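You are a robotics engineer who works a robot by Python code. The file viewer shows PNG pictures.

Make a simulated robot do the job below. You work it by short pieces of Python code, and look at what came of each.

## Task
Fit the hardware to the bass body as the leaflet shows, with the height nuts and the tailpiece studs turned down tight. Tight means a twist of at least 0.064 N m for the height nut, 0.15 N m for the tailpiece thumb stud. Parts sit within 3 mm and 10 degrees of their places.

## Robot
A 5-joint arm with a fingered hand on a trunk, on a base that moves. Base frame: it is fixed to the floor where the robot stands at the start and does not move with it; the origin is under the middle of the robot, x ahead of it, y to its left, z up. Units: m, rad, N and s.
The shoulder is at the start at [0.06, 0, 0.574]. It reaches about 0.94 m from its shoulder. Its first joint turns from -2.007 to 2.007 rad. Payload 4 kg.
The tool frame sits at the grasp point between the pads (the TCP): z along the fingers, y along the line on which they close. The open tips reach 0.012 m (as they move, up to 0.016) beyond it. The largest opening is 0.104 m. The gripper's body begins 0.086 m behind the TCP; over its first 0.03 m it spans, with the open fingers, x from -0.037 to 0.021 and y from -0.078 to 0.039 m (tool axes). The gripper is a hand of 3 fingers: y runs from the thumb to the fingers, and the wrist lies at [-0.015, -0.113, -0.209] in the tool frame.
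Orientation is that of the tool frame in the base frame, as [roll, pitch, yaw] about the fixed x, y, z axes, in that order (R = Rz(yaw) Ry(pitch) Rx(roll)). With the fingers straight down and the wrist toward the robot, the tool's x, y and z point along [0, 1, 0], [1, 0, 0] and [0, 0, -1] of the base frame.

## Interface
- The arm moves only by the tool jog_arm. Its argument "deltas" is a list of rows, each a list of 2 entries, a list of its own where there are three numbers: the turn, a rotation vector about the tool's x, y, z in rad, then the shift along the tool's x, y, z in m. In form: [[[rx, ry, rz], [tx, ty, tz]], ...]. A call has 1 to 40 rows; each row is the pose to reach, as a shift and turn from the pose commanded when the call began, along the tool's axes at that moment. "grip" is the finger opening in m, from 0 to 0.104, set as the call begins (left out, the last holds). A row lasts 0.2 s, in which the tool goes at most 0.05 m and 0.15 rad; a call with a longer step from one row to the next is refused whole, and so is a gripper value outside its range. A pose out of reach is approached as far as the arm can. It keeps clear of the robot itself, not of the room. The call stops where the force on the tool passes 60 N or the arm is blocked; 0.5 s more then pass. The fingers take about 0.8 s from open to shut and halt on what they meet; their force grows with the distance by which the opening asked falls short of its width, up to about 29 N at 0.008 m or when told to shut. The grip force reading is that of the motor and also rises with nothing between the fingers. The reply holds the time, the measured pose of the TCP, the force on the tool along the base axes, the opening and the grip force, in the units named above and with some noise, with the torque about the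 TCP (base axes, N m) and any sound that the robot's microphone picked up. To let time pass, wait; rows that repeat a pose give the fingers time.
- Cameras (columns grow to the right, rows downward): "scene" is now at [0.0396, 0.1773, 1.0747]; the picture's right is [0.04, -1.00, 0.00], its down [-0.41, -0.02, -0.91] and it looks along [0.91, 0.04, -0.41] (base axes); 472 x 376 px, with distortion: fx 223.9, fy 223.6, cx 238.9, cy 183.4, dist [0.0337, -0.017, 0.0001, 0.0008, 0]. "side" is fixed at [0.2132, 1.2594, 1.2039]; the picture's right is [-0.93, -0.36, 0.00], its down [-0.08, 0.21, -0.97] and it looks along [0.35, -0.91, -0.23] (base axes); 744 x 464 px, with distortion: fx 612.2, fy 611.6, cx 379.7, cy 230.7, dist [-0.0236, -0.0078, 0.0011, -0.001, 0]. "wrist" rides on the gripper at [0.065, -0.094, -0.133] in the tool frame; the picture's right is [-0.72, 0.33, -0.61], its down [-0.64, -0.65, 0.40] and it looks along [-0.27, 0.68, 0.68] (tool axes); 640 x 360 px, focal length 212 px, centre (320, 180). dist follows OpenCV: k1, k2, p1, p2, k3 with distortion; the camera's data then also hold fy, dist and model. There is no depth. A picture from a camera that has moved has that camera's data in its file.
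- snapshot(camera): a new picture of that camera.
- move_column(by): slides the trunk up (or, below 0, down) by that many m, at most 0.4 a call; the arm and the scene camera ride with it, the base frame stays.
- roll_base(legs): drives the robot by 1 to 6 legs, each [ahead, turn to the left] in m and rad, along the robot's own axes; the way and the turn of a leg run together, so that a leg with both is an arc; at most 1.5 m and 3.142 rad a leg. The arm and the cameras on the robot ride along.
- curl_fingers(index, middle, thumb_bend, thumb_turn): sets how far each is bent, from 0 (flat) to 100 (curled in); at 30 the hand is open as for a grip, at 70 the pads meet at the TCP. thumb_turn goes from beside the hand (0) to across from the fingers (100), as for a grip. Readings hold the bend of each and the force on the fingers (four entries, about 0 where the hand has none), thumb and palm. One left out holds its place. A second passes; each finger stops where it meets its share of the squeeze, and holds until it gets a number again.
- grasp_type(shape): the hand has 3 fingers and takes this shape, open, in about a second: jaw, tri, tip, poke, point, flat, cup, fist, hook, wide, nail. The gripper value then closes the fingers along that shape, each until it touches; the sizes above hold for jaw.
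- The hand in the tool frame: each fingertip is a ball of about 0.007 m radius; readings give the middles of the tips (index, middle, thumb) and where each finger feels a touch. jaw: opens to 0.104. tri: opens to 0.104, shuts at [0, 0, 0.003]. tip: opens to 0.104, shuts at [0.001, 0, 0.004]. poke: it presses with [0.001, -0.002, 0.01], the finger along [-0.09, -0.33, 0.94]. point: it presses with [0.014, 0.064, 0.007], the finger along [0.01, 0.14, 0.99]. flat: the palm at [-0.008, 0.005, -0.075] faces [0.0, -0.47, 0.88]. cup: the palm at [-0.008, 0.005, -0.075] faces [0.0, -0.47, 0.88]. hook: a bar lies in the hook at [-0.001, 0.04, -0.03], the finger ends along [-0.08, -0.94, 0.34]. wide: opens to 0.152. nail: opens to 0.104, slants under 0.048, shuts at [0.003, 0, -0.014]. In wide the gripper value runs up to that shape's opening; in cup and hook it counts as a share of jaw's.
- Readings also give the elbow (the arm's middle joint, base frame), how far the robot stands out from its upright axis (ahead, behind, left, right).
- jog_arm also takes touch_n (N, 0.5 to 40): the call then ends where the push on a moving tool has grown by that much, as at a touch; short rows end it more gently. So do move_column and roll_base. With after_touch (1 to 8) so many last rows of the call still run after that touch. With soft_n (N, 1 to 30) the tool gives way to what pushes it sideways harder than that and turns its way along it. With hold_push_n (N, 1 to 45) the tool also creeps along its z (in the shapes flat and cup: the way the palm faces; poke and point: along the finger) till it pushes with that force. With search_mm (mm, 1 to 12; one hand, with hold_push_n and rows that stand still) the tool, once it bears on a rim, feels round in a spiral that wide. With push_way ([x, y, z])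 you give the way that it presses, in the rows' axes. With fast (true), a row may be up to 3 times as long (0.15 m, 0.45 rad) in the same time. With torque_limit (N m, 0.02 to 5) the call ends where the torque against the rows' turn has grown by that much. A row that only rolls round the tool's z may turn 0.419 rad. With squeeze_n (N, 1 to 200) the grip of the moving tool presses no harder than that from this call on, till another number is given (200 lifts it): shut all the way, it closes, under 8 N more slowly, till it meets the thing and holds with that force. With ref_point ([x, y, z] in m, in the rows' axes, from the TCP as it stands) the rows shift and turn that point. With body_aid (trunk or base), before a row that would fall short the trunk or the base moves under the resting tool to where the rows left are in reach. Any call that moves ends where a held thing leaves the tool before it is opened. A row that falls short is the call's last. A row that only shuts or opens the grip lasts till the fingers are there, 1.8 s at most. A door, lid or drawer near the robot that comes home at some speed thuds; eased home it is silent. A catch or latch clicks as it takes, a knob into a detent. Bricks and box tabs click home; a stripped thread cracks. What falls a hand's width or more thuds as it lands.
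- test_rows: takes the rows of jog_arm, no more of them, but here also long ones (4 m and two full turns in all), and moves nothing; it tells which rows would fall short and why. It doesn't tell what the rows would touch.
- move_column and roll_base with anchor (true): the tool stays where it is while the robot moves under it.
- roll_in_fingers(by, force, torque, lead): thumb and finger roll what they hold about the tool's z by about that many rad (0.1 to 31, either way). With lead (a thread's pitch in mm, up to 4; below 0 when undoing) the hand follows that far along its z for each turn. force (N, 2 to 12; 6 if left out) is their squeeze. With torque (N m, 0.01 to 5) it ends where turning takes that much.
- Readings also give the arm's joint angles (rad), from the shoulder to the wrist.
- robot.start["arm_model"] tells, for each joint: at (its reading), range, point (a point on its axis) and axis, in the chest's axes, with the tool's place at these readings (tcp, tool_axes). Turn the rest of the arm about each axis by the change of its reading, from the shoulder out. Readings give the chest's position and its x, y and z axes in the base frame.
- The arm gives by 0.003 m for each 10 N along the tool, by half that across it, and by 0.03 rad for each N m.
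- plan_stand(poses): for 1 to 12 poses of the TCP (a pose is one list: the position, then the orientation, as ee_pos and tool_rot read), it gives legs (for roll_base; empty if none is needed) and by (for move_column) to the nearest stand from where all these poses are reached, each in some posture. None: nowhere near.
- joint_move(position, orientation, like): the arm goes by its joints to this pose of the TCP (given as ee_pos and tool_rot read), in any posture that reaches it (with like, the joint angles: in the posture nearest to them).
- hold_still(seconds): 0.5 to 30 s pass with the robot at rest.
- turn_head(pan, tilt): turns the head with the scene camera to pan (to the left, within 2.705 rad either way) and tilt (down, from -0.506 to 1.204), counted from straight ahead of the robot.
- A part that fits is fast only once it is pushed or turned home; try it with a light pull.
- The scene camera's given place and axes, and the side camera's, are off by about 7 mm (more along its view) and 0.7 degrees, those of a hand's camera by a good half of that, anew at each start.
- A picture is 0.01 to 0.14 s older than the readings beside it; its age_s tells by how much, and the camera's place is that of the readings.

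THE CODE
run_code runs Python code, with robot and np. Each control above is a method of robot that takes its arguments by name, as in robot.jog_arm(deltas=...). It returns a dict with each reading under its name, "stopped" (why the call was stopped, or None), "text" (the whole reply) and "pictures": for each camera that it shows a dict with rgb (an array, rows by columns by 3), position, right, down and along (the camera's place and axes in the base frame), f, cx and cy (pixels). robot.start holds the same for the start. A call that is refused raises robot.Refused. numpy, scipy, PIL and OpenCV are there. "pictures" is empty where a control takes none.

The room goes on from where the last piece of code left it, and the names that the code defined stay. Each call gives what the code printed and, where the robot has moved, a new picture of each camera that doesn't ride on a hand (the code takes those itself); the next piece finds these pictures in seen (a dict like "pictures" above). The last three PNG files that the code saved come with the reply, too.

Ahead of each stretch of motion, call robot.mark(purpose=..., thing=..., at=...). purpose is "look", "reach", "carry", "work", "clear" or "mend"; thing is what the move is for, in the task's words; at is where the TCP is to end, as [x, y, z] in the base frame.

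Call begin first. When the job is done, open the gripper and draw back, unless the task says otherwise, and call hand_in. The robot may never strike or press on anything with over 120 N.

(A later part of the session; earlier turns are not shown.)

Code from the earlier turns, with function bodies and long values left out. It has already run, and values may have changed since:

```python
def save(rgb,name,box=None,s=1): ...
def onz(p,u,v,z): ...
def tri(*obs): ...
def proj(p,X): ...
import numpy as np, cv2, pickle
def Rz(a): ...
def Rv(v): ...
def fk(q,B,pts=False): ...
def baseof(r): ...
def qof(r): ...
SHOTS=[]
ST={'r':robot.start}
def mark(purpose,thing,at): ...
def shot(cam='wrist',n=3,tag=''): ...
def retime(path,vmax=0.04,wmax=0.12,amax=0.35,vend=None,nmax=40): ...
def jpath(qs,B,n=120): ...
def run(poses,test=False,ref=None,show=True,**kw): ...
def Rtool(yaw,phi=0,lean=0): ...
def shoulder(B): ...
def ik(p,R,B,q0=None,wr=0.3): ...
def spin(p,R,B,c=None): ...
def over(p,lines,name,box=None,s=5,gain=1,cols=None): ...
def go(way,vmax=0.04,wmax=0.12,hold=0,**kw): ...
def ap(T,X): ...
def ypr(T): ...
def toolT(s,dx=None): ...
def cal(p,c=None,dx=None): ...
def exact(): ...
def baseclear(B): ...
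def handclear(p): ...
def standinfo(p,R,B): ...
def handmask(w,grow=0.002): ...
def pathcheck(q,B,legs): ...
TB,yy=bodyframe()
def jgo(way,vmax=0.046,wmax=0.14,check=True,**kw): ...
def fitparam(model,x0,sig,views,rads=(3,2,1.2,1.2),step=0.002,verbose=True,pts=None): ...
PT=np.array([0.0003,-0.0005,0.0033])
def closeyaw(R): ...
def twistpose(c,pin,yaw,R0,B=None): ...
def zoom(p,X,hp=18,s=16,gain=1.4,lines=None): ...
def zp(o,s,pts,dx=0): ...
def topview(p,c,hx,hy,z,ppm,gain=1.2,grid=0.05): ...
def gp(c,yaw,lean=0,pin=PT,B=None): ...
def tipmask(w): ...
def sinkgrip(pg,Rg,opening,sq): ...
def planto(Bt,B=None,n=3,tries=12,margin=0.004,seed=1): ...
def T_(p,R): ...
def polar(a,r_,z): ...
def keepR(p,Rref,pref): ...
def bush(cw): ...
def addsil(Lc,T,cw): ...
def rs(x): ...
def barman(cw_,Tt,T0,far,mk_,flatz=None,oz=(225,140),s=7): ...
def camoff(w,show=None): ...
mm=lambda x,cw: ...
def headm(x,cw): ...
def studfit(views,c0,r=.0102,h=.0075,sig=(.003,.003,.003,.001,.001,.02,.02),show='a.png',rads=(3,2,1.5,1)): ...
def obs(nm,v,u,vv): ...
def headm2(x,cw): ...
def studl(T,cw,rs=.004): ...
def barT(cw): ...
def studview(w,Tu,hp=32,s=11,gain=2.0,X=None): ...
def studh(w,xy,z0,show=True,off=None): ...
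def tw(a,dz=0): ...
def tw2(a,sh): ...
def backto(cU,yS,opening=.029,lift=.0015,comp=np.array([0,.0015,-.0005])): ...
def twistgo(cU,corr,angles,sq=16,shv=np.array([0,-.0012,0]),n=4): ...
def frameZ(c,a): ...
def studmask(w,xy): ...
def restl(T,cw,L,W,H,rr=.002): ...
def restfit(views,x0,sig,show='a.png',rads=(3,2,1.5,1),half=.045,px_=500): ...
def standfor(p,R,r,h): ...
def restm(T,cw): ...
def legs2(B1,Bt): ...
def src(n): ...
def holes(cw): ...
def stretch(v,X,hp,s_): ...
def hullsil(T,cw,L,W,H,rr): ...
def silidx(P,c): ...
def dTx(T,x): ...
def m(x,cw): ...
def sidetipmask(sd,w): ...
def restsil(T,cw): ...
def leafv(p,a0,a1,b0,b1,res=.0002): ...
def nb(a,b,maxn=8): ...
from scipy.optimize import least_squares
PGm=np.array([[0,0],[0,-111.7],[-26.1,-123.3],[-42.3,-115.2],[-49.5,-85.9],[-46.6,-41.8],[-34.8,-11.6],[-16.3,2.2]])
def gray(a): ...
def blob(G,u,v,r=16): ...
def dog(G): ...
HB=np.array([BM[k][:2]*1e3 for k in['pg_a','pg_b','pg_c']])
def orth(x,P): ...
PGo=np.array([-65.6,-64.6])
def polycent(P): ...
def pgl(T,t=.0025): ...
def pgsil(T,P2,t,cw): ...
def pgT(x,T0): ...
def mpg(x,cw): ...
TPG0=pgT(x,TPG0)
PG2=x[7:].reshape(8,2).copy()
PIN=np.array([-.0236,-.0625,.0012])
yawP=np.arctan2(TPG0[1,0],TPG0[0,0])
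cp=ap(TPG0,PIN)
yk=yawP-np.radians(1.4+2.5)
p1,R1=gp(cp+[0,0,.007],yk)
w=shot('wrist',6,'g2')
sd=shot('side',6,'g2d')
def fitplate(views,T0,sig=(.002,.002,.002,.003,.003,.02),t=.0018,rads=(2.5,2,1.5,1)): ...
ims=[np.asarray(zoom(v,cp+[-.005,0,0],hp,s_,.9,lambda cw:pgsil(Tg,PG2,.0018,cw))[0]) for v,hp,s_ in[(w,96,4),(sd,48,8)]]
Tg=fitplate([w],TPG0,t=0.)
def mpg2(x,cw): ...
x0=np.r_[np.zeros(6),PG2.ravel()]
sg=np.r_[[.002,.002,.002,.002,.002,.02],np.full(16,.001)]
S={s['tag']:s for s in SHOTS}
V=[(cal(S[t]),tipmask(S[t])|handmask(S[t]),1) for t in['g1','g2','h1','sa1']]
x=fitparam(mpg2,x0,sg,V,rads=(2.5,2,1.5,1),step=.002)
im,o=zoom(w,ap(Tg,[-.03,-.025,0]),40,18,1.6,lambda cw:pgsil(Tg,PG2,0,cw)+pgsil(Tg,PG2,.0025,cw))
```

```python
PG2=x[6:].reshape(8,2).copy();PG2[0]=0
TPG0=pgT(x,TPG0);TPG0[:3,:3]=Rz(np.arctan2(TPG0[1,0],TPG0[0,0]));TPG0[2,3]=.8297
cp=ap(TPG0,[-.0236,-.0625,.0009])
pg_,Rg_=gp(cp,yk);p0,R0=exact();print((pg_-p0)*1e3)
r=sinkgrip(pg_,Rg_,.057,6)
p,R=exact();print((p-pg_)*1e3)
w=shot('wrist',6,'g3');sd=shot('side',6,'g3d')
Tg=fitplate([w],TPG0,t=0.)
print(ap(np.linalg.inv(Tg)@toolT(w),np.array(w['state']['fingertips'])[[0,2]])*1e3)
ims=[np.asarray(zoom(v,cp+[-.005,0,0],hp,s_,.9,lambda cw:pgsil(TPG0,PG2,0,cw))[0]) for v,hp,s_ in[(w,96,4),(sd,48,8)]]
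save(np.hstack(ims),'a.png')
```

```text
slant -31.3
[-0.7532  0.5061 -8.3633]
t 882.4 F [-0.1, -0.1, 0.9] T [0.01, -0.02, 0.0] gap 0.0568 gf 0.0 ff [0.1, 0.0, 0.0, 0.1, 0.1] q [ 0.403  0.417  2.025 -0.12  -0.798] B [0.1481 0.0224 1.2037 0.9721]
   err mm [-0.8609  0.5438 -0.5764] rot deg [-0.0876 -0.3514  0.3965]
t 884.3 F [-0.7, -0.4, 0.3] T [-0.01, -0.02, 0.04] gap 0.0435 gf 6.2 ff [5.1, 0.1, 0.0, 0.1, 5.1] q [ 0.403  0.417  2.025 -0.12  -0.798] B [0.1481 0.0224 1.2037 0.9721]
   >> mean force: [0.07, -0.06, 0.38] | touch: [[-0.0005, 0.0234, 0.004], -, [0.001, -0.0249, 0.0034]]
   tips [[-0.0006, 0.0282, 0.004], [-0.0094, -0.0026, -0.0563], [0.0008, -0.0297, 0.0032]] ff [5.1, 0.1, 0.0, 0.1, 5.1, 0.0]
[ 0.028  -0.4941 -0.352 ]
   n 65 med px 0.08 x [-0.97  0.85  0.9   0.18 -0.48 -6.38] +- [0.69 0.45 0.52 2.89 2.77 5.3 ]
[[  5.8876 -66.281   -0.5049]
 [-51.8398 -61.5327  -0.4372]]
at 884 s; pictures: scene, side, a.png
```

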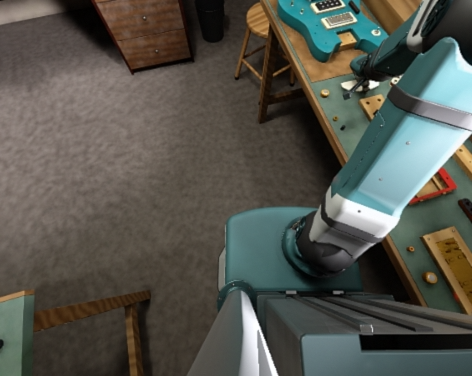

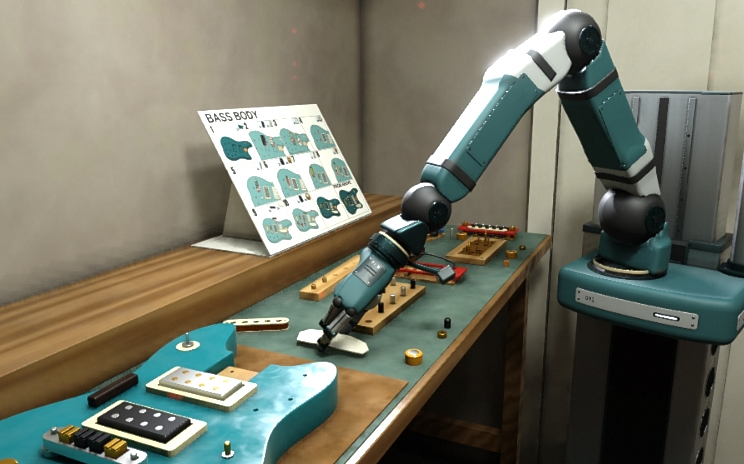

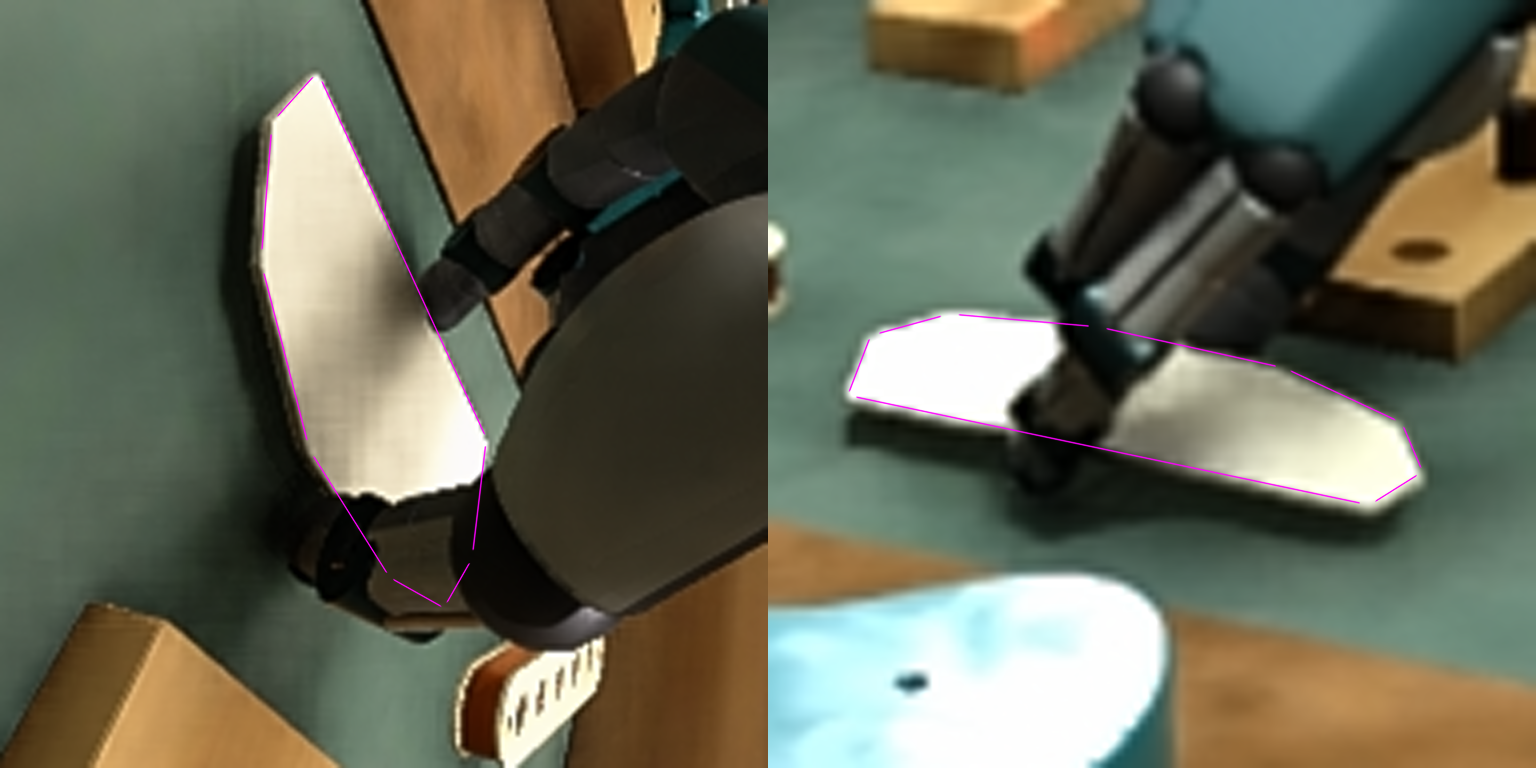

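```python
S={s['tag']:s for s in SHOTS}
THp=np.linalg.inv(toolT(S['g3']))@TPG0
TB_old=TB.copy()
TPGt=TB@T_(np.r_[PGo*1e-3+[-.0003,-.0004],.0024],np.eye(3))
Tt=TPGt@np.linalg.inv(THp);pt_,Rt_=Tt[:3,3],Tt[:3,:3]
B=baseof(ST['r']);s2=shoulder(B)
for r_ in(.42,.44,.46):
    for h in(1.08,1.12):
        b=standfor(pt_,Rt_,r_,h);print(r_,h,b.round(3),round(float(baseclear(b)),3),np.round(standinfo(pt_,Rt_,b),3),np.linalg.norm(pt_[:2]-shoulder(b)).round(3))
Bt=standfor(pt_,Rt_,.43,1.10)
p0,R0=exact()
qt=ik(*spin(pt_+[0,0,.06],Rt_,Bt)[:2],Bt)[0];print(qt)
pe,Re=fk(qt,B);print(pe,np.linalg.norm(pe[:2]-s2))
legs=planto(Bt,B,margin=.004);c,P=pathcheck(qt,B,legs);print(c,P[::3].round(3).tolist())
a0=np.degrees(np.arctan2(*(p0[:2]-s2)[::-1]));a1=np.degrees(np.arctan2(*(pe[:2]-s2)[::-1]));print(a0,a1,np.linalg.norm(p0[:2]-s2))
print([round(float(handclear(polar(a,.54,.93))),3) for a in range(-40,50,10)])
```

```text
0.42 1.08 [0.089 1.035 1.08  0.972] 0.022 [1.798 0.428] 0.568
0.42 1.12 [0.091 1.034 1.12  0.972] 0.02 [1.838 0.428] 0.568
0.44 1.08 [0.074 1.048 1.08  0.972] 0.038 [1.798 0.448] 0.588
0.44 1.12 [0.076 1.047 1.12  0.972] 0.036 [1.838 0.448] 0.588
0.46 1.08 [0.059 1.061 1.08  0.972] 0.054 [1.798 0.468] 0.608
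0.46 1.12 [0.061 1.06  1.12  0.972] 0.052 [1.838 0.468] 0.608
[ 1.8185  0.2478  1.9423  0.1299 -0.7978]
[ 0.6335 -0.2671  0.9302] 0.5784162757096056
   legs [[0.016, 0.438], [0.993, -0.0], [0.013, -0.542]] cost 1.57
-0.025689729623363064 [[0.646, -0.244, 0.93], [0.678, -0.172, 0.93], [0.701, -0.097, 0.93], [0.713, -0.019, 0.93], [0.692, 0.279, 0.93], [0.671, 0.576, 0.93], [0.649, 0.873, 0.93], [0.633, 0.914, 0.93], [0.607, 0.83, 0.93], [0.568, 0.751, 0.93]]
44.34587394109994 -36.682346879760836 0.5757742553451735
[0.062, 0.062, 0.003, -0.014, -0.014, 0.002, 0.034, 0.084, 0.166]
at 884 s; pictures: none, as the robot has not moved
```

```python
def rpose(a,r_,z,Rref,pref):
    p=polar(a,r_,z);R=keepR(p,Rref,pref);return spin(p,R,B)[:2]
way=[(p0+[-.004,-.004,.03],R0),rpose(a0-14,.525,.915,R0,p0),rpose(a0-40,.51,.93,R0,p0),rpose(a1-.4,.515,.93,R0,p0)]
qe=ik(*way[-1],B)[0];print(qe,[ypr(R).round(1).tolist() for p,R in way],ypr(R0))
c,P=pathcheck(qe,B,legs);print(c,P[::3].round(3).tolist())
qs=[qof(ST['r'])]+[ik(*spin(p,R,B)[:2],B)[0] for p,R in way];path=jpath(qs,B);poses=retime(path,.04,.12)
print(len(poses),min(handclear(p) for p,R in path))
t=run(poses,test=True,ref=exact())
print(t['text'][:400] if isinstance(t,dict) else t)
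```

```text
[ 1.8224  0.0828  2.1579  0.0793 -0.7978] [[170.8, 31.6, -179.9], [156.9, 31.6, -179.9], [130.9, 31.6, -179.9], [89.5, 31.6, -179.9]] [ 170.8054   31.6044 -179.8914]
0.037951489770025895 [[0.592, -0.211, 0.93], [0.62, -0.147, 0.93], [0.639, -0.079, 0.93], [0.65, -0.009, 0.93], [0.629, 0.288, 0.93], [0.608, 0.585, 0.93], [0.587, 0.882, 0.93], [0.571, 0.93, 0.93], [0.549, 0.856, 0.93], [0.515, 0.786, 0.93]]
23 0.013983291698558345
23 every row is in reach
fingertips at the last pose, as now bent (base frame): [[0.605, -0.234, 0.924], [0.575, -0.21, 0.98], [0.547, -0.233, 0.925]]
every row is in reach
fingertips at the last pose, as now bent (base frame): [[0.605, -0.234, 0.924], [0.575, -0.21, 0.98], [0.547, -0.233, 0.925]]
at 884 s; pictures: scene, side
```

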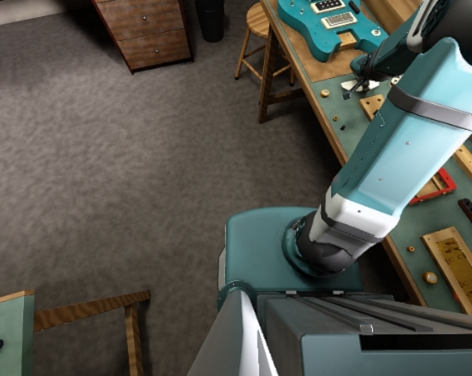

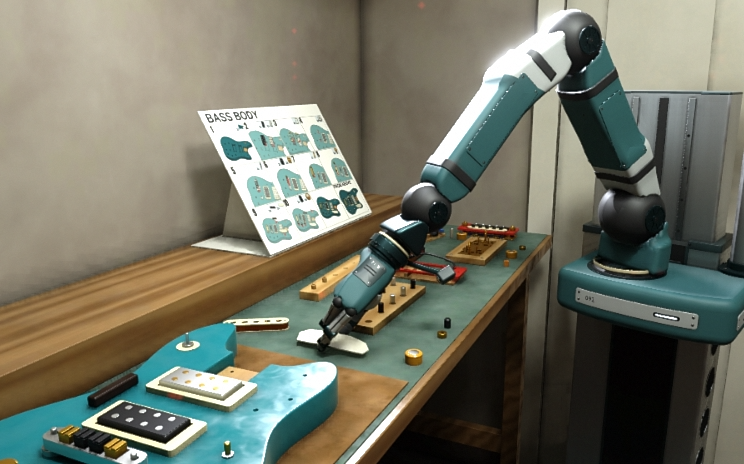

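```python
mark('carry','pickguard',pt_)
r=jgo(way,vmax=.04,wmax=.12)
w=shot('wrist',6,'g4');sd=shot('side',4,'g4d')
Tg=fitplate([w],toolT(w)@THp,t=0.,sig=(.002,.002,.002,.1,.02,.05))
print(ypr(Tg[:3,:3]))
save(np.hstack([np.asarray(zoom(v,ap(toolT(v),[0,0,0]),100,4,.9,lambda cw:pgsil(toolT(v)@THp,PG2,0,cw))[0]) for v in(S['g3'],w)]),'a.png')
```

```text
path clear 0.014 min z 0.833
t 886.8 F [0.2, -0.3, 1.3] T [-0.01, 0.0, -0.01] gap 0.0251 gf 0.0 ff [0.0, 0.0, 0.1, 0.0, 0.1] q [ 0.836  0.093  2.166  0.063 -0.78 ] B [0.1475 0.0209 1.2037 0.9719]
   >> stopped in row 10: the held thing left the tool; the commanded pose is now the measured one
   at [0.6541 0.2492 0.9228] err mm [ 73.6503 481.3276  -7.1763] deg [ 0.8388 -0.0184 55.8926]
   n 22 med px 0.40 x [ -0.33  -0.24   0.65 -23.13 -12.4  -12.89] +- [ 1.35  1.18  0.99 30.38 13.31 40.29]
[58.0581 -1.1403 -0.6304]
at 888 s; pictures: scene, side, a.png
```

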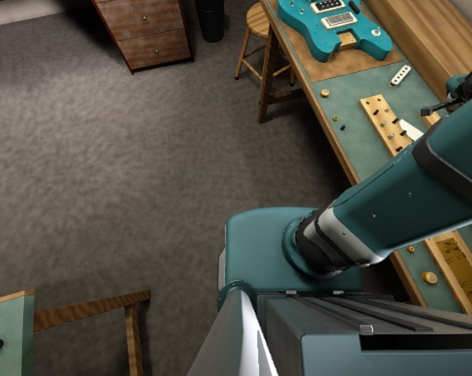

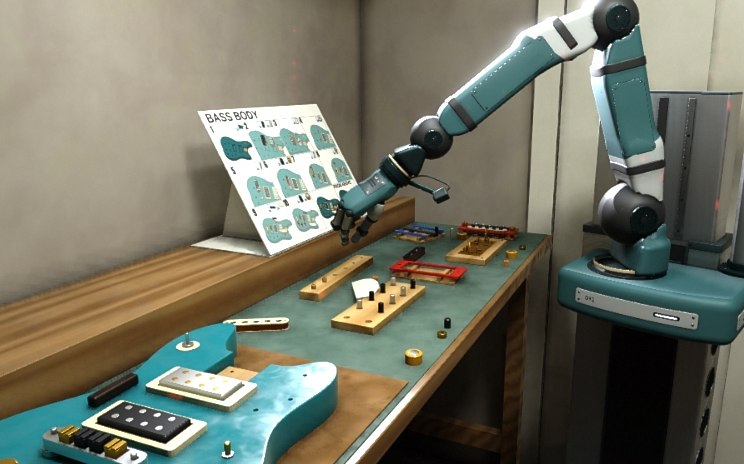

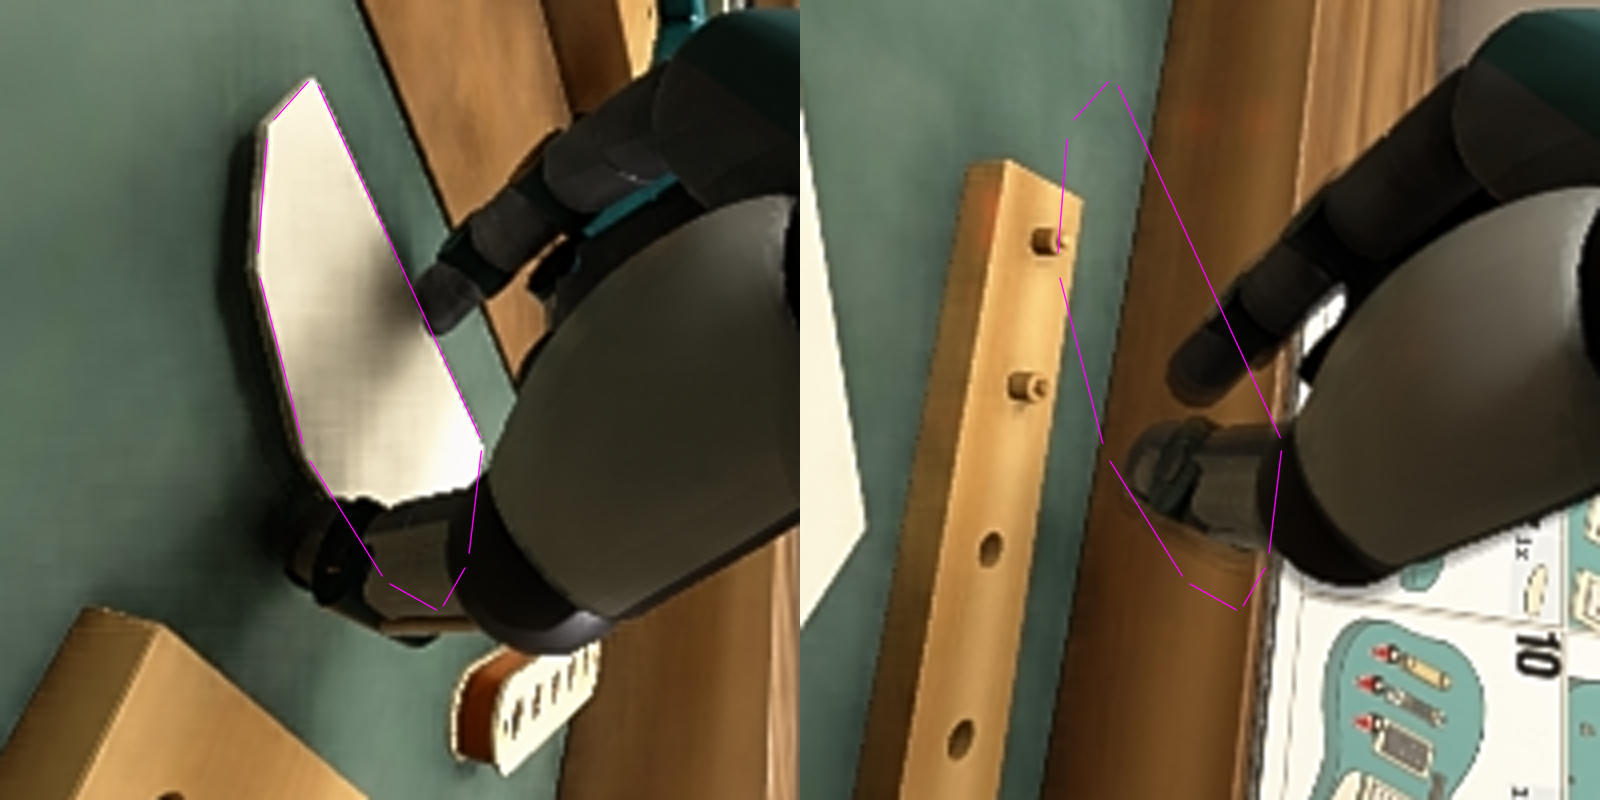

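```python
print(ST['r']['text'])
w=shot('wrist',8,'m1');sd=shot('side',10,'m1d');sc=shot('scene',8,'m1s')
save(w['rgb'],'a.png',s=2.2)
Xc=np.array([.61,.27,.835])
save(np.vstack([np.hstack([np.asarray(zoom(v,Xc,70,5,1.)[0]) for v in(S['clean9'],sd)]),np.hstack([np.asarray(zoom(sc,Xc,35,10,1.)[0]),np.asarray(zoom(sd,Xc,35,10,1.)[0])])]),'b.png')
```

```text
t: 886.8
ee_pos: [0.6551, 0.2491, 0.924]
tool_rot: [3.136, 0.539, 2.534]
contact_force: [0.2, -0.3, 1.3]
torque: [-0.01, 0.0, -0.01]
finger_gap: 0.0251
grip_force: 0.0
shape: tip
bend: [61.0, 93.0, 60.0, 100.0]
finger forces: [0.0, 0.0, 0.1, 0.0, 0.1, 0.0]
fingertips: [[-0.0003, 0.0184, 0.004], [-0.0084, -0.0042, -0.048], [0.0003, -0.0204, 0.0028]]
joint angles: [0.836, 0.093, 0.0, 2.166, 0.0, 0.063, -0.78]
elbow: [0.2355, 0.1002, 1.3069]
joints allow a turn about the tool's z of: [0.0, 0.0]
trunk travel left (down, up): [-0.485, 0.505]
robot x, y, heading: [0.1472, 0.0207, 1.204]
stands out: [0.445, 0.286, 0.326, 0.409]
chest position: [0.1475, 0.0209, 0.9719]
chest axes: [[0.3589, 0.9334, 0.0007], [-0.9334, 0.3589, 0.0004], [0.0001, -0.0008, 1.0]]
head pan, tilt: [0.002, 1.203]
stopped in row 10: the held thing left the tool; the commanded pose is now the measured one
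at 888 s; pictures: a.png, b.png
```

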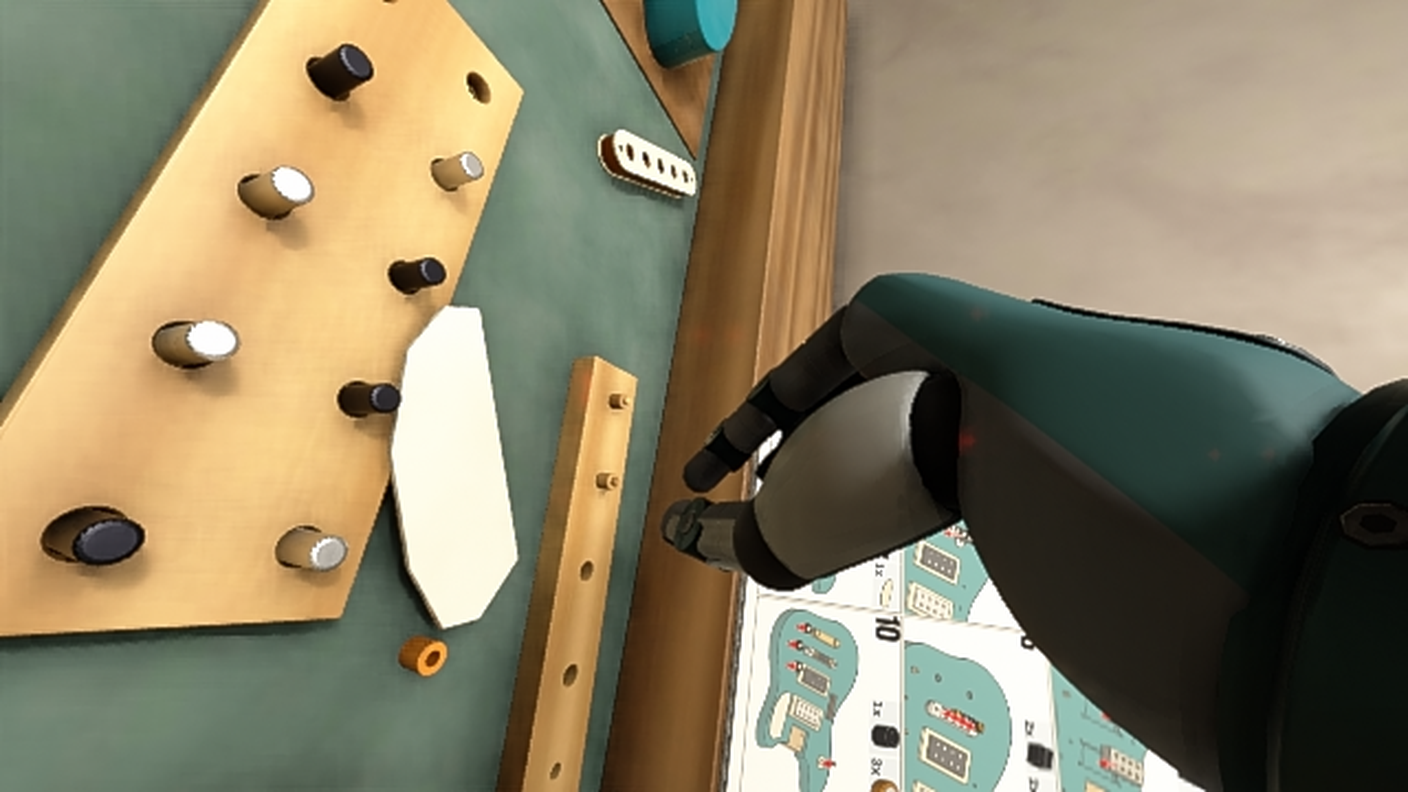

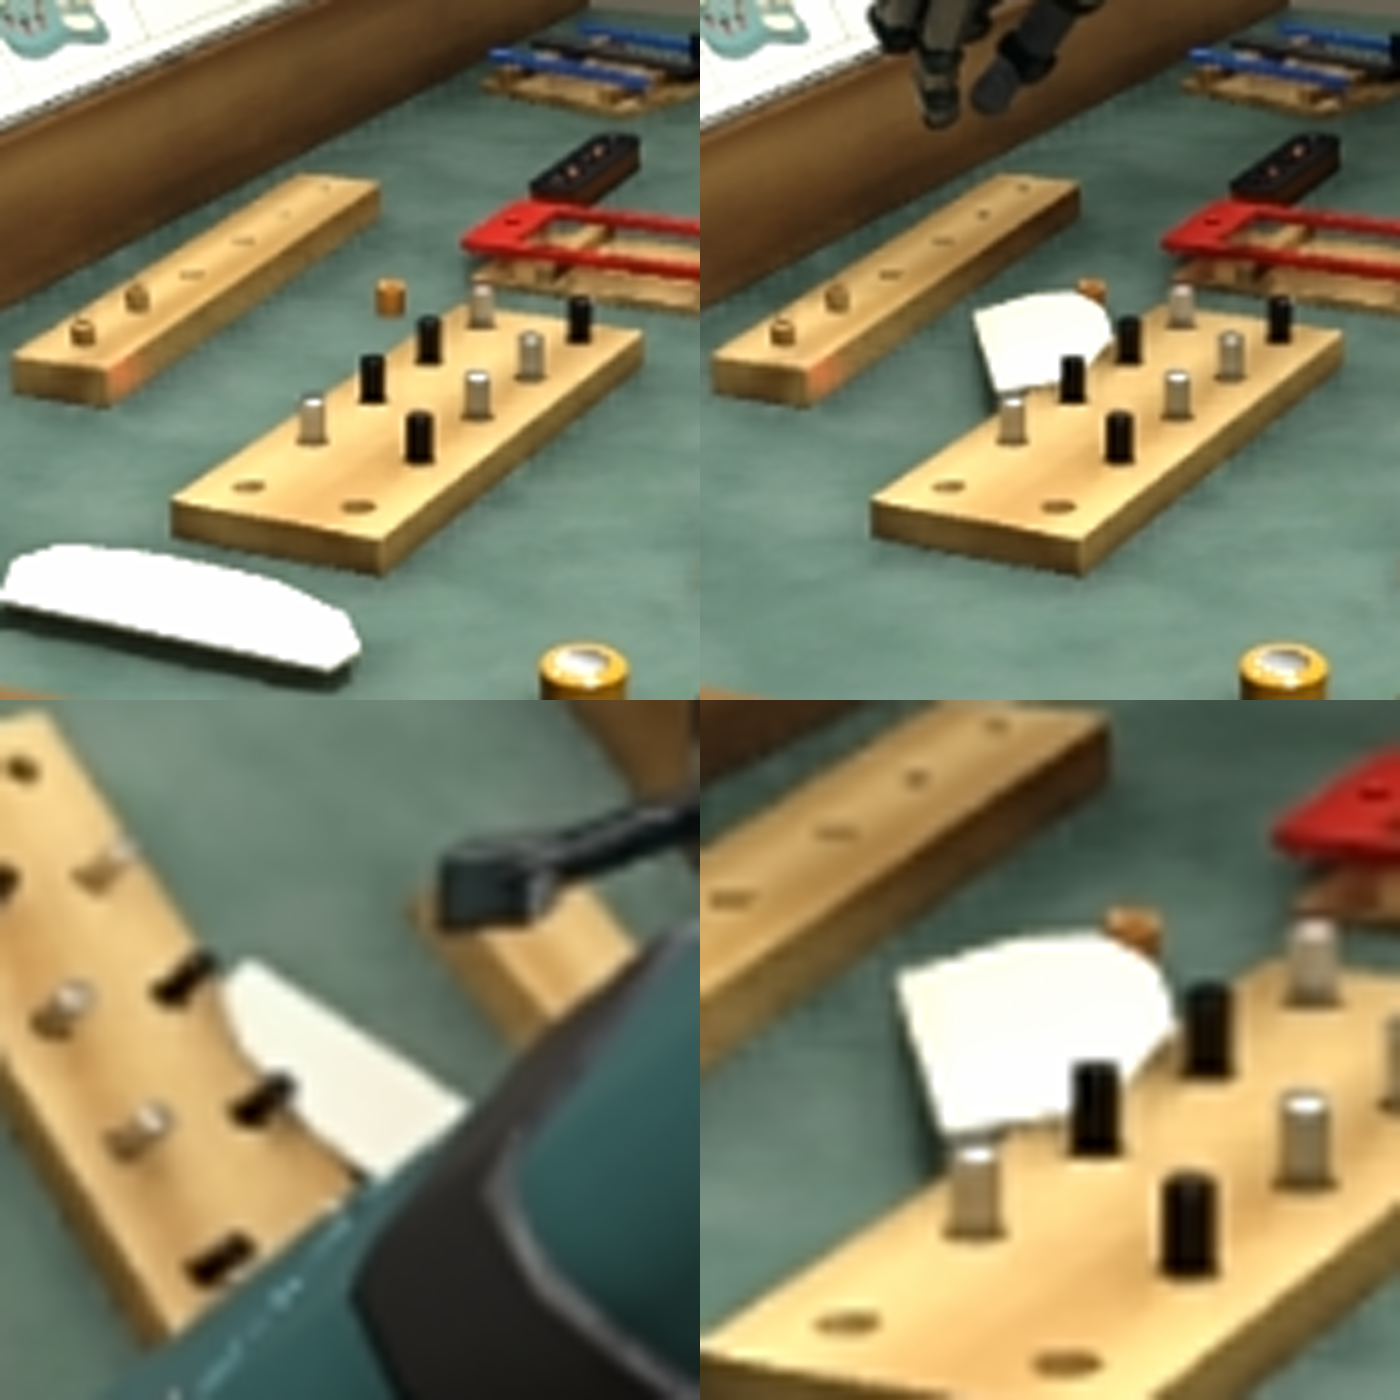

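```python
S={s['tag']:s for s in SHOTS};w=S['m1'];sd=S['m1d']
# corners in the wrist picture (2.2x): V0,V1,V2,V3,V4,V5,V6,V7
uvw=np.array([[480,308],[518,561],[479,619],[444,629],[408,570],[392,452],[408,348],[444,307]])/2.2
uvs={1:(898,972),2:(990,937),0:(945,1137)}
u,v=proj(cal(sd),Xc)[0];o=(int(u)-35,int(v)-35)
P3=np.c_[PG2,np.zeros(8)]
def e(x):
    T=T_(x[:3],Rv(x[3:]));out=[(proj(cal(w),ap(T,P3))-uvw).ravel()]
    for i,(a,b) in uvs.items(): out.append(proj(cal(sd),ap(T,P3[i]))[0]-zp(o,10,[(a-700,b-700)])[0])
    return np.concatenate(out)
s=least_squares(e,[.64,.32,.835,0,0,.4],loss='soft_l1');T1=T_(s.x[:3],Rv(s.x[3:]));print(s.fun.round(1),ypr(T1[:3,:3]),T1[:3,3])
V=[(cal(w),tipmask(w)|handmask(w),1),(cal(sd),None,1)]
x=fitparam(lambda x,cw:pgsil(pgT(x,T1),PG2,0 if np.linalg.norm(cw-cal(sd)['position'])>.1 else .001,cw),np.zeros(6),[.003,.003,.003,.05,.05,.03],V,rads=(2.5,2,1.5,1),step=.002);T1=pgT(x,T1)
print(ypr(T1[:3,:3]),T1.round(4));print('corners',(ap(T1,P3)-[0,0,.8203]).round(4))
PEG=np.c_[HB*1e-3-PGo*1e-3+[.0003,.0004],np.full(3,-.0094)];print('peg tips',(ap(T1,PEG)-[0,0,.8203]).round(4))
save(np.hstack([np.asarray(zoom(v,ap(T1,[-.025,-.06,0]),hp,s_,.9,lambda cw:pgsil(T1,PG2,0,cw))[0]) for v,hp,s_ in[(w,96,4),(sd,32,12)]]),'a.png')
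tv=topview(w,ap(T1,[-.025,-.06,0]),.08,.1,.8325,5500,gain=1,grid=.02)
save(tv,'b.png')
```

```text
[-0.3  0.8  0.1 -1.2 -0.1  0.3 -0.4  0.1  1.3 -0.4 -0.3 -0.4 -0.1  0.6 -0.1 -0.1 -0.1  0.   3.2 -0.  -0.4 -1.3] [27.7951  6.7234  4.1594] [0.616  0.3113 0.835 ]
   n 253 med px 0.14 x [ 0.09  0.51 -0.21  1.17 -1.23 -1.9 ] +- [0.19 0.11 0.19 2.18 2.86 2.54]
[27.6806  6.6612  4.2131] [[ 0.8796 -0.4557  0.1366  0.6158]
 [ 0.4614  0.8871 -0.0113  0.3118]
 [-0.116   0.073   0.9906  0.8348]
 [ 0.      0.      0.      1.    ]]
corners [[0.6158 0.3118 0.0145]
 [0.6664 0.2134 0.0064]
 [0.6492 0.1907 0.0086]
 [0.6318 0.1905 0.011 ]
 [0.612  0.2134 0.0139]
 [0.5943 0.2518 0.0168]
 [0.5911 0.2861 0.0177]
 [0.6003 0.306  0.0166]]
peg tips [[0.6082 0.2936 0.0059]
 [0.6043 0.2533 0.006 ]
 [0.6421 0.21   0.0003]]
at 888 s; pictures: a.png, b.png
```

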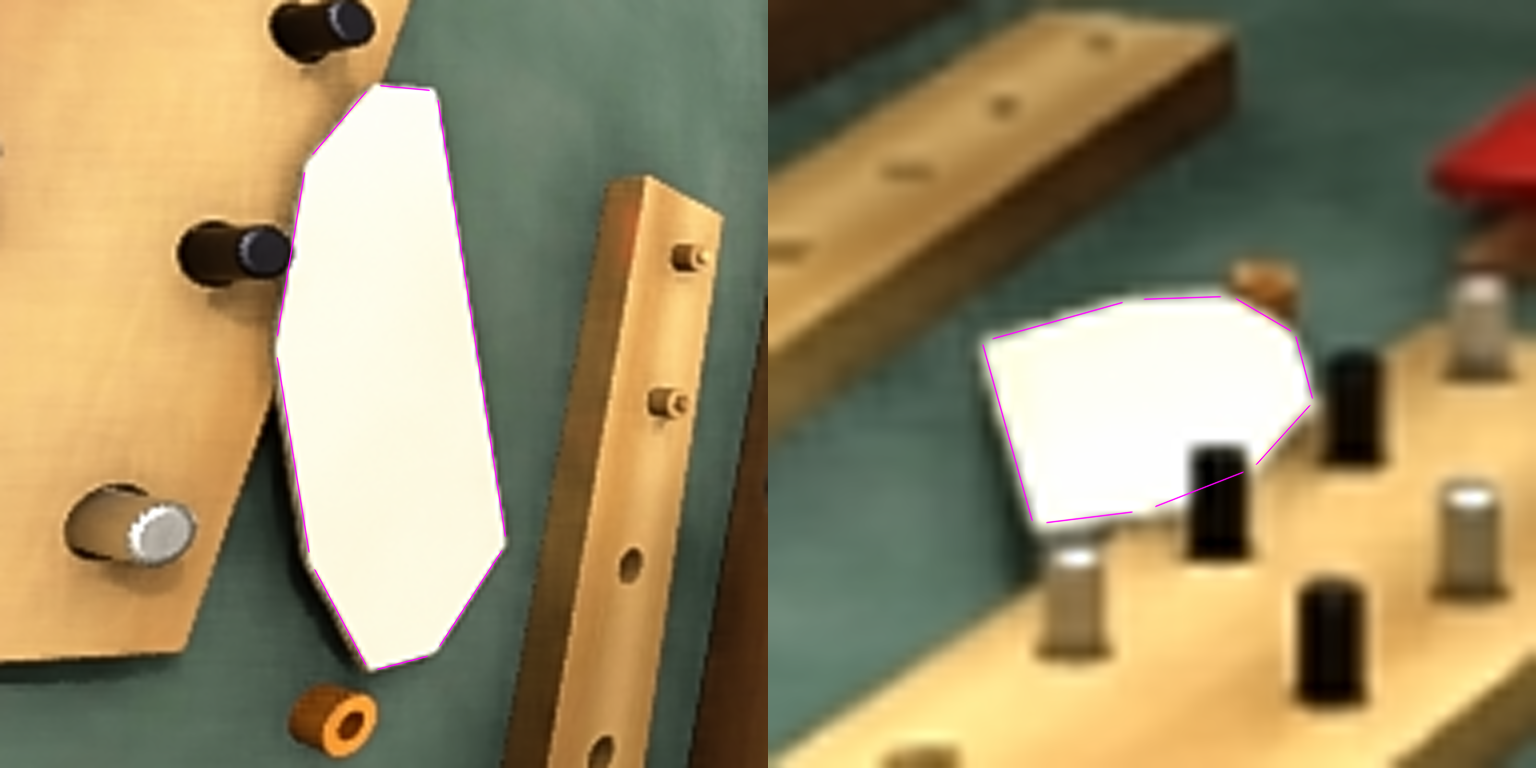

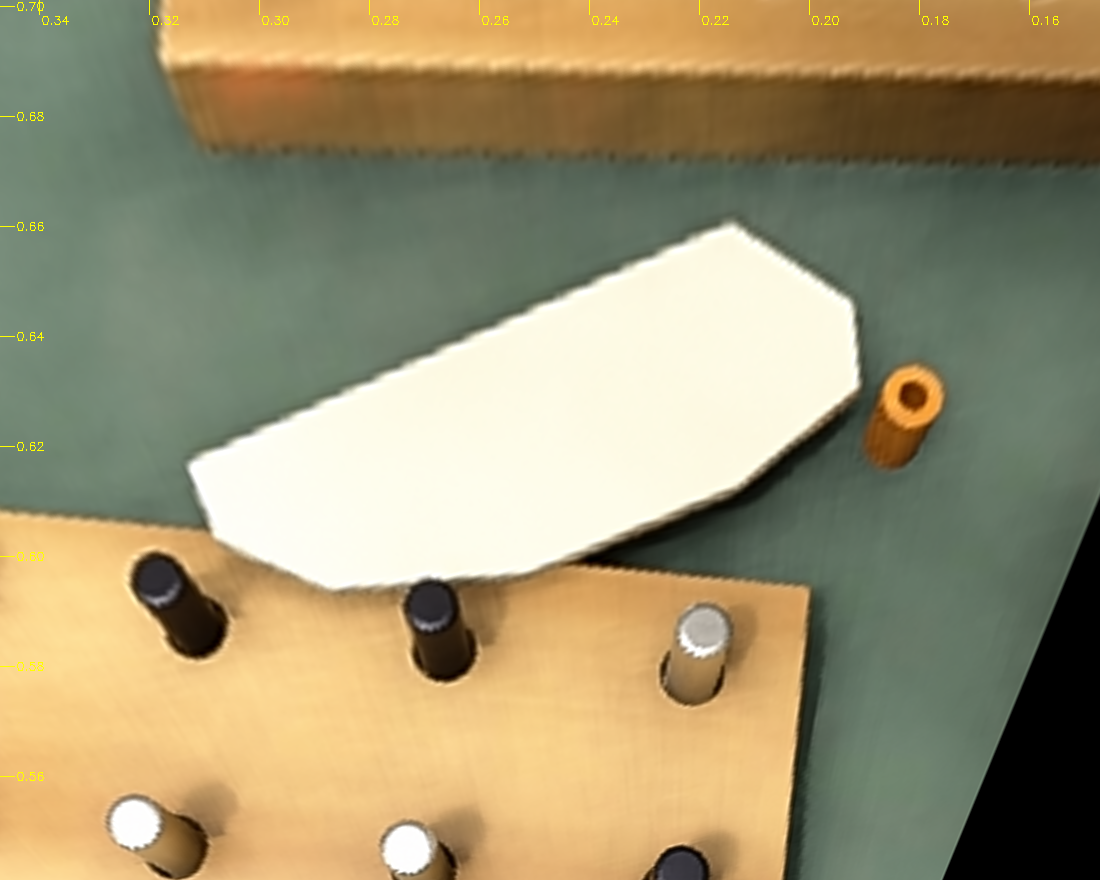

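```python
u,v=proj(cal(sd),Xc)[0];o5=(int(u)-70,int(v)-70)
c1,res=tri((cal(w),523/2.2,93/2.2),(cal(sd),*zp(o5,5,[(872-700,498)])[0]));print(c1,res)
zb=c1[2]
c2=onz(cal(w),343/2.2,617/2.2,zb);print(c2)
for nm,uv,uvs_ in[('silver',(327,551),(1316-700,925-700)),('black',(384,398),(1208-700,990-700)),('black2',(430,271),(1096-700,1068-700)),('bobbin',(431,657),(1134-700,915-700))]:
    print(nm,tri((cal(w),uv[0]/2.2,uv[1]/2.2),(cal(sd),*zp(o,10,[uvs_])[0])))
print('rack',onz(cal(w),574/2.2,365/2.2,.8203),onz(cal(w),500/2.2,785/2.2,.8203))
B=baseof(ST['r']);s2=shoulder(B)
def edgex(y): return c2[0]+(y-c2[1])*(c1[0]-c2[0])/(c1[1]-c2[1])
for v_ in(-.070,-.075,-.080,-.085,-.09):
    u_=np.interp(v_,PG2[[3,4,5],1],PG2[[3,4,5],0])
    th=ap(T1,[u_-.0075,v_,-.0015]);ix=ap(T1,[.0075,v_,-.0012])
    print(v_,'thumb',(th-[0,0,.8203]).round(4),'room mm',round((th[0]-edgex(th[1]))*1e3,1),'index',(ix-[0,0,.8203]).round(4))
```

```text
[0.6146 0.4174 0.8333] [0.0003, 0.0003]
[0.595  0.1999 0.8333]
silver (array([0.5775, 0.2218, 0.8492]), [0.0003, 0.0003])
black (array([0.5821, 0.2659, 0.8494]), [0.0002, 0.0002])
black2 (array([0.5864, 0.3106, 0.8487]), [0.0002, 0.0002])
bobbin (array([0.629 , 0.1816, 0.833 ]), [0.0004, 0.0004])
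rack [0.6885 0.3124 0.8203] [0.6859 0.115  0.8203]
-0.07 thumb [0.5987 0.2242 0.0144] room mm 1.5 index [0.6542 0.2532 0.0074]
-0.075 thumb [0.6008 0.2196 0.014 ] room mm 4.0 index [0.6564 0.2488 0.007 ]
-0.08 thumb [0.6029 0.2151 0.0137] room mm 6.5 index [0.6587 0.2443 0.0066]
-0.085 thumb [0.605  0.2105 0.0134] room mm 9.0 index [0.661  0.2399 0.0063]
-0.09 thumb [0.6082 0.2066 0.0129] room mm 12.5 index [0.6633 0.2355 0.0059]
at 888 s; pictures: none, as the robot has not moved
```

```python
def platepose(T1,dz=0.,hth=-.0015):
    Pth=ap(T1,[PG2[4,0],PG2[4,1],hth]);Pix=ap(T1,[0,-.077,-.0011])
    d=(Pix-Pth)/np.linalg.norm(Pix-Pth);dh=d.copy();dh[2]=0;dh/=np.linalg.norm(dh)
    lean=np.radians(3.8);yaw=np.arctan2(d[1],d[0])
    dd=dh*np.cos(lean+.015)-np.array([0,0,np.sin(lean+.015)])
    c=Pth+dd*.0263+[0,0,dz]
    p,R,ph=twistpose(c,PT,yaw,Rtool(yaw)@Rv([lean,0,0]));return p,R,ph
pg_,Rg_,phi=platepose(T1);print(np.degrees(phi),np.degrees(closeyaw(Rg_)))
TIP54=np.array([[0,.034,.004],[0,-.035,.003]])
print(ap(T_(pg_,Rg_),TIP54)-[0,0,.8203])
mark('mend','pickguard',pg_)
p1,R1,_=platepose(T1,.024)
r=jgo([(p1,R1)],grip=.054)
w=shot('wrist',6,'m2');sd=shot('side',6,'m2d')
T2=fitplate([w],T1,t=0.,sig=(.002,.002,.002,.01,.01,.02))
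print(ap(toolT(w),np.array(w['state']['fingertips'])[[0,2]])-[0,0,.8203])
save(over(w,pgsil(T1,PG2,0,cal(w)['position'])+[np.array([c1,c2])],None,(160,60,460,360),4),'a.png')
```

```text
-13.915086942027237 37.67680146825852
[[0.6601 0.2501 0.0074]
 [0.6055 0.2083 0.013 ]]
   path clear 0.056 min z 0.858
t 889.2 F [-1.2, 0.3, 0.0] T [0.01, 0.04, 0.01] gap 0.0528 gf 0.0 ff [0.1, 0.1, 0.0, 0.0, 0.1] q [ 0.881  0.204  2.152  0.166 -0.429] B [0.1483 0.0215 1.2037 0.9721]
   at [0.6325 0.2319 0.8584] err mm [-0.2737  1.5917  0.5605] deg [-0.1269  0.0244  0.2984]
   n 100 med px 0.08 x [-0.72  1.34  1.54  4.34  1.37  4.3 ] +- [0.83 0.18 0.72 6.08 5.23 7.38]
[[0.6595 0.2521 0.0322]
 [0.6054 0.2103 0.0375]]
at 889 s; pictures: scene, side, a.png
```

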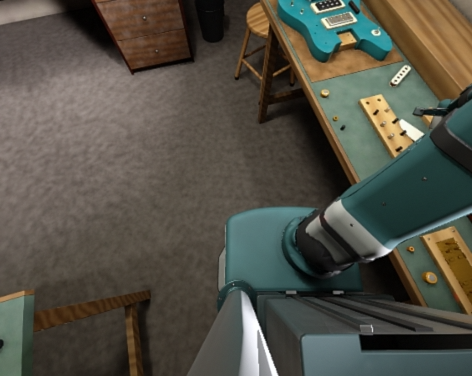

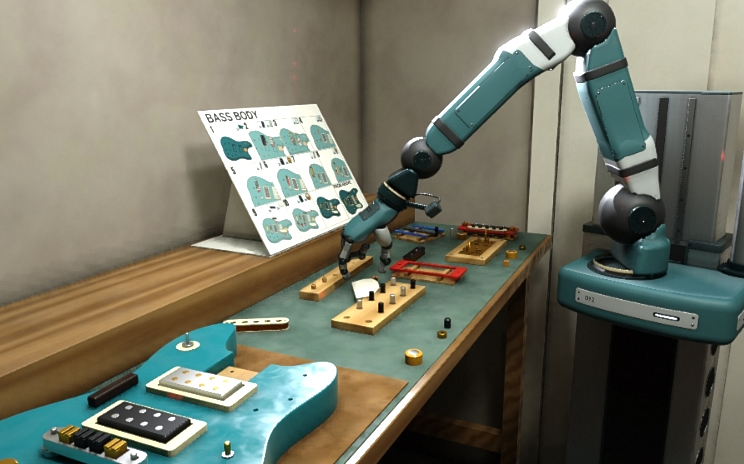

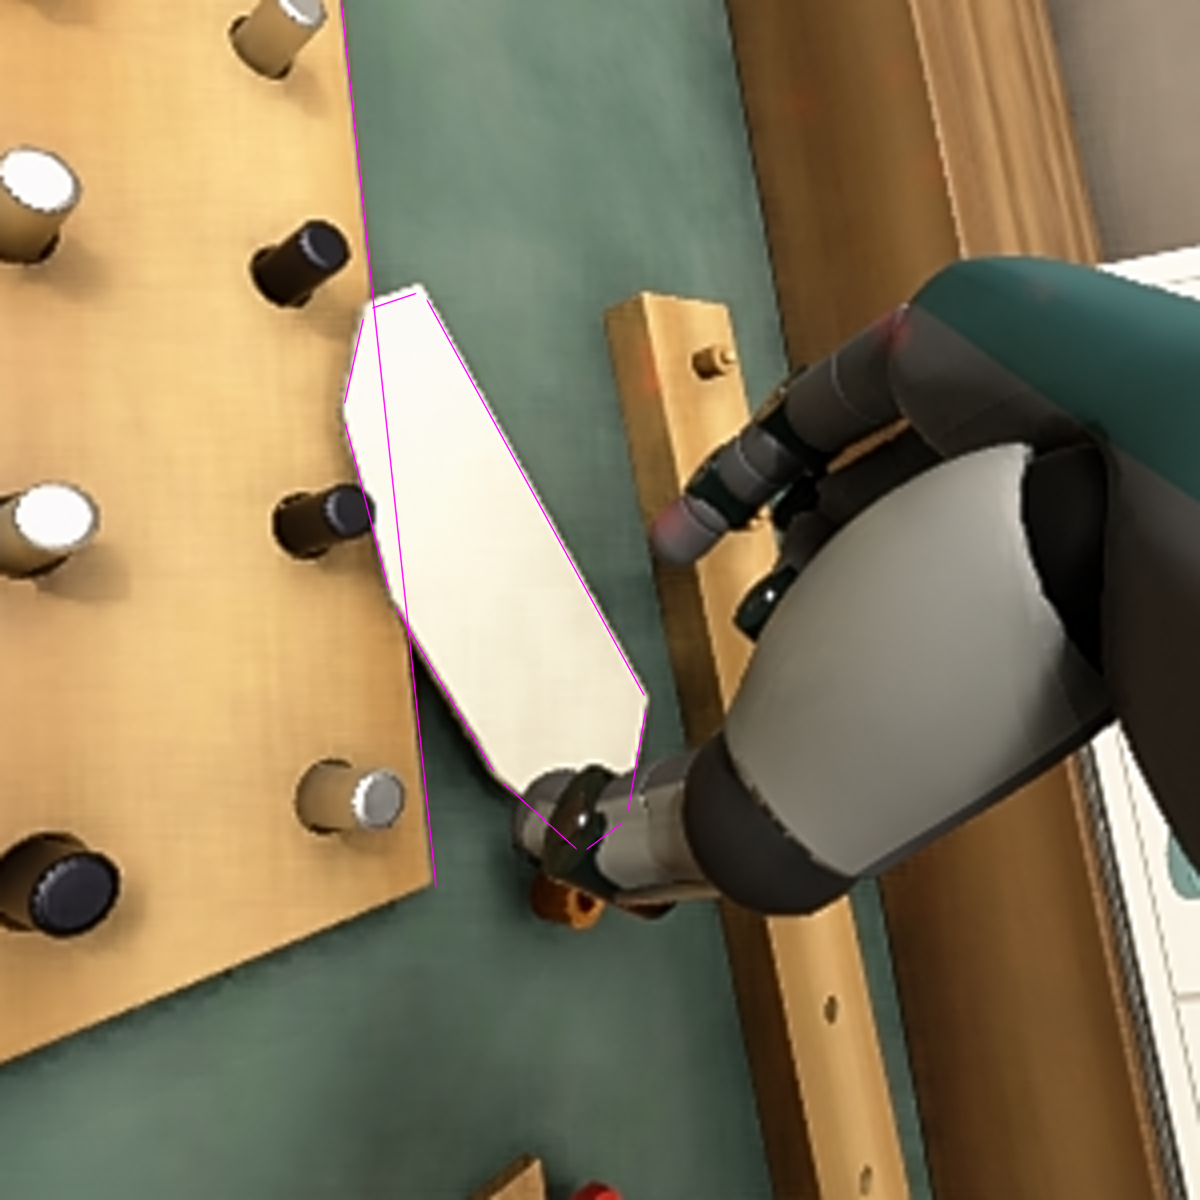

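```python
S={s['tag']:s for s in SHOTS}
def grow(P2,b):
    out=[]
    n=[]
    for i in range(8):
        d=P2[(i+1)%8]-P2[i];d=d/np.linalg.norm(d);nn=np.array([-d[1],d[0]]);n.append(nn if nn@(P2[i]-P2.mean(0))>0 else -nn)
    for i in range(8): out.append(P2[i]+b*np.linalg.solve(np.array([n[i-1],n[i]]),[1,1]))
    return np.array(out)
def pinmask(v):
    M=np.zeros(v['rgb'].shape[:2],np.uint8);pc=cal(v)
    for P in([.5775,.2218],[.5821,.2659],[.5864,.3106]):
        for z in np.linspace(.834,.85,6):
            X_=np.r_[P,z];u=proj(pc,X_)[0];cv2.circle(M,(int(round(u[0])),int(round(u[1]))),int(.0062*pc['f']/((X_-pc['position'])@pc['along'])+1.5),1,-1)
    return M>0
for tags,T0 in[(['m1','m2'],T1),(['g1','g2'],TPG0),(['g1','g2','h1','sa1'],TPG0)]:
    V=[(cal(S[t]),tipmask(S[t])|handmask(S[t])|(pinmask(S[t]) if t[0]=='m' else False),1) for t in tags]
    x=fitparam(lambda x,cw:pgsil(pgT(x,T0),grow(PG2*(1+x[6]),x[7]),0,cw),np.zeros(8),[.003,.003,.003,.02,.02,.03,.02,.001],V,rads=(2.5,2,1.5,1),step=.002)
    print(tags,(ap(pgT(x,T0),np.c_[PG2*(1+x[6]),np.zeros(8)])[:,2]-.8203).round(4))
```

```text
n 203 med px 0.18 x [ -5.43   0.38   5.51  -0.93  -3.26  -0.95 -34.67  -0.03] +- [1.02 0.44 0.99 7.66 9.91 8.37 9.53 0.34]
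['m1', 'm2'] [0.0207 0.013  0.0149 0.0172 0.02   0.0228 0.0236 0.0226]
   n 224 med px 0.09 x [ 0.    0.17 -0.    8.4   2.33  9.03  9.04  0.14] +- [0.26 0.49 0.32 4.84 6.66 4.8  9.17 0.28]
['g1', 'g2'] [0.0094 0.0085 0.0084 0.0085 0.0088 0.0091 0.0094 0.0095]
   n 422 med px 0.14 x [  0.02   0.01   0.1   -0.31 -12.52  -0.24   0.84  -0.05] +- [0.11 0.14 0.12 1.71 2.45 1.33 2.04 0.06]
['g1', 'g2', 'h1', 'sa1'] [0.0095 0.0095 0.0092 0.009  0.0089 0.0089 0.0091 0.0093]
at 889 s; pictures: none, as the robot has not moved
```

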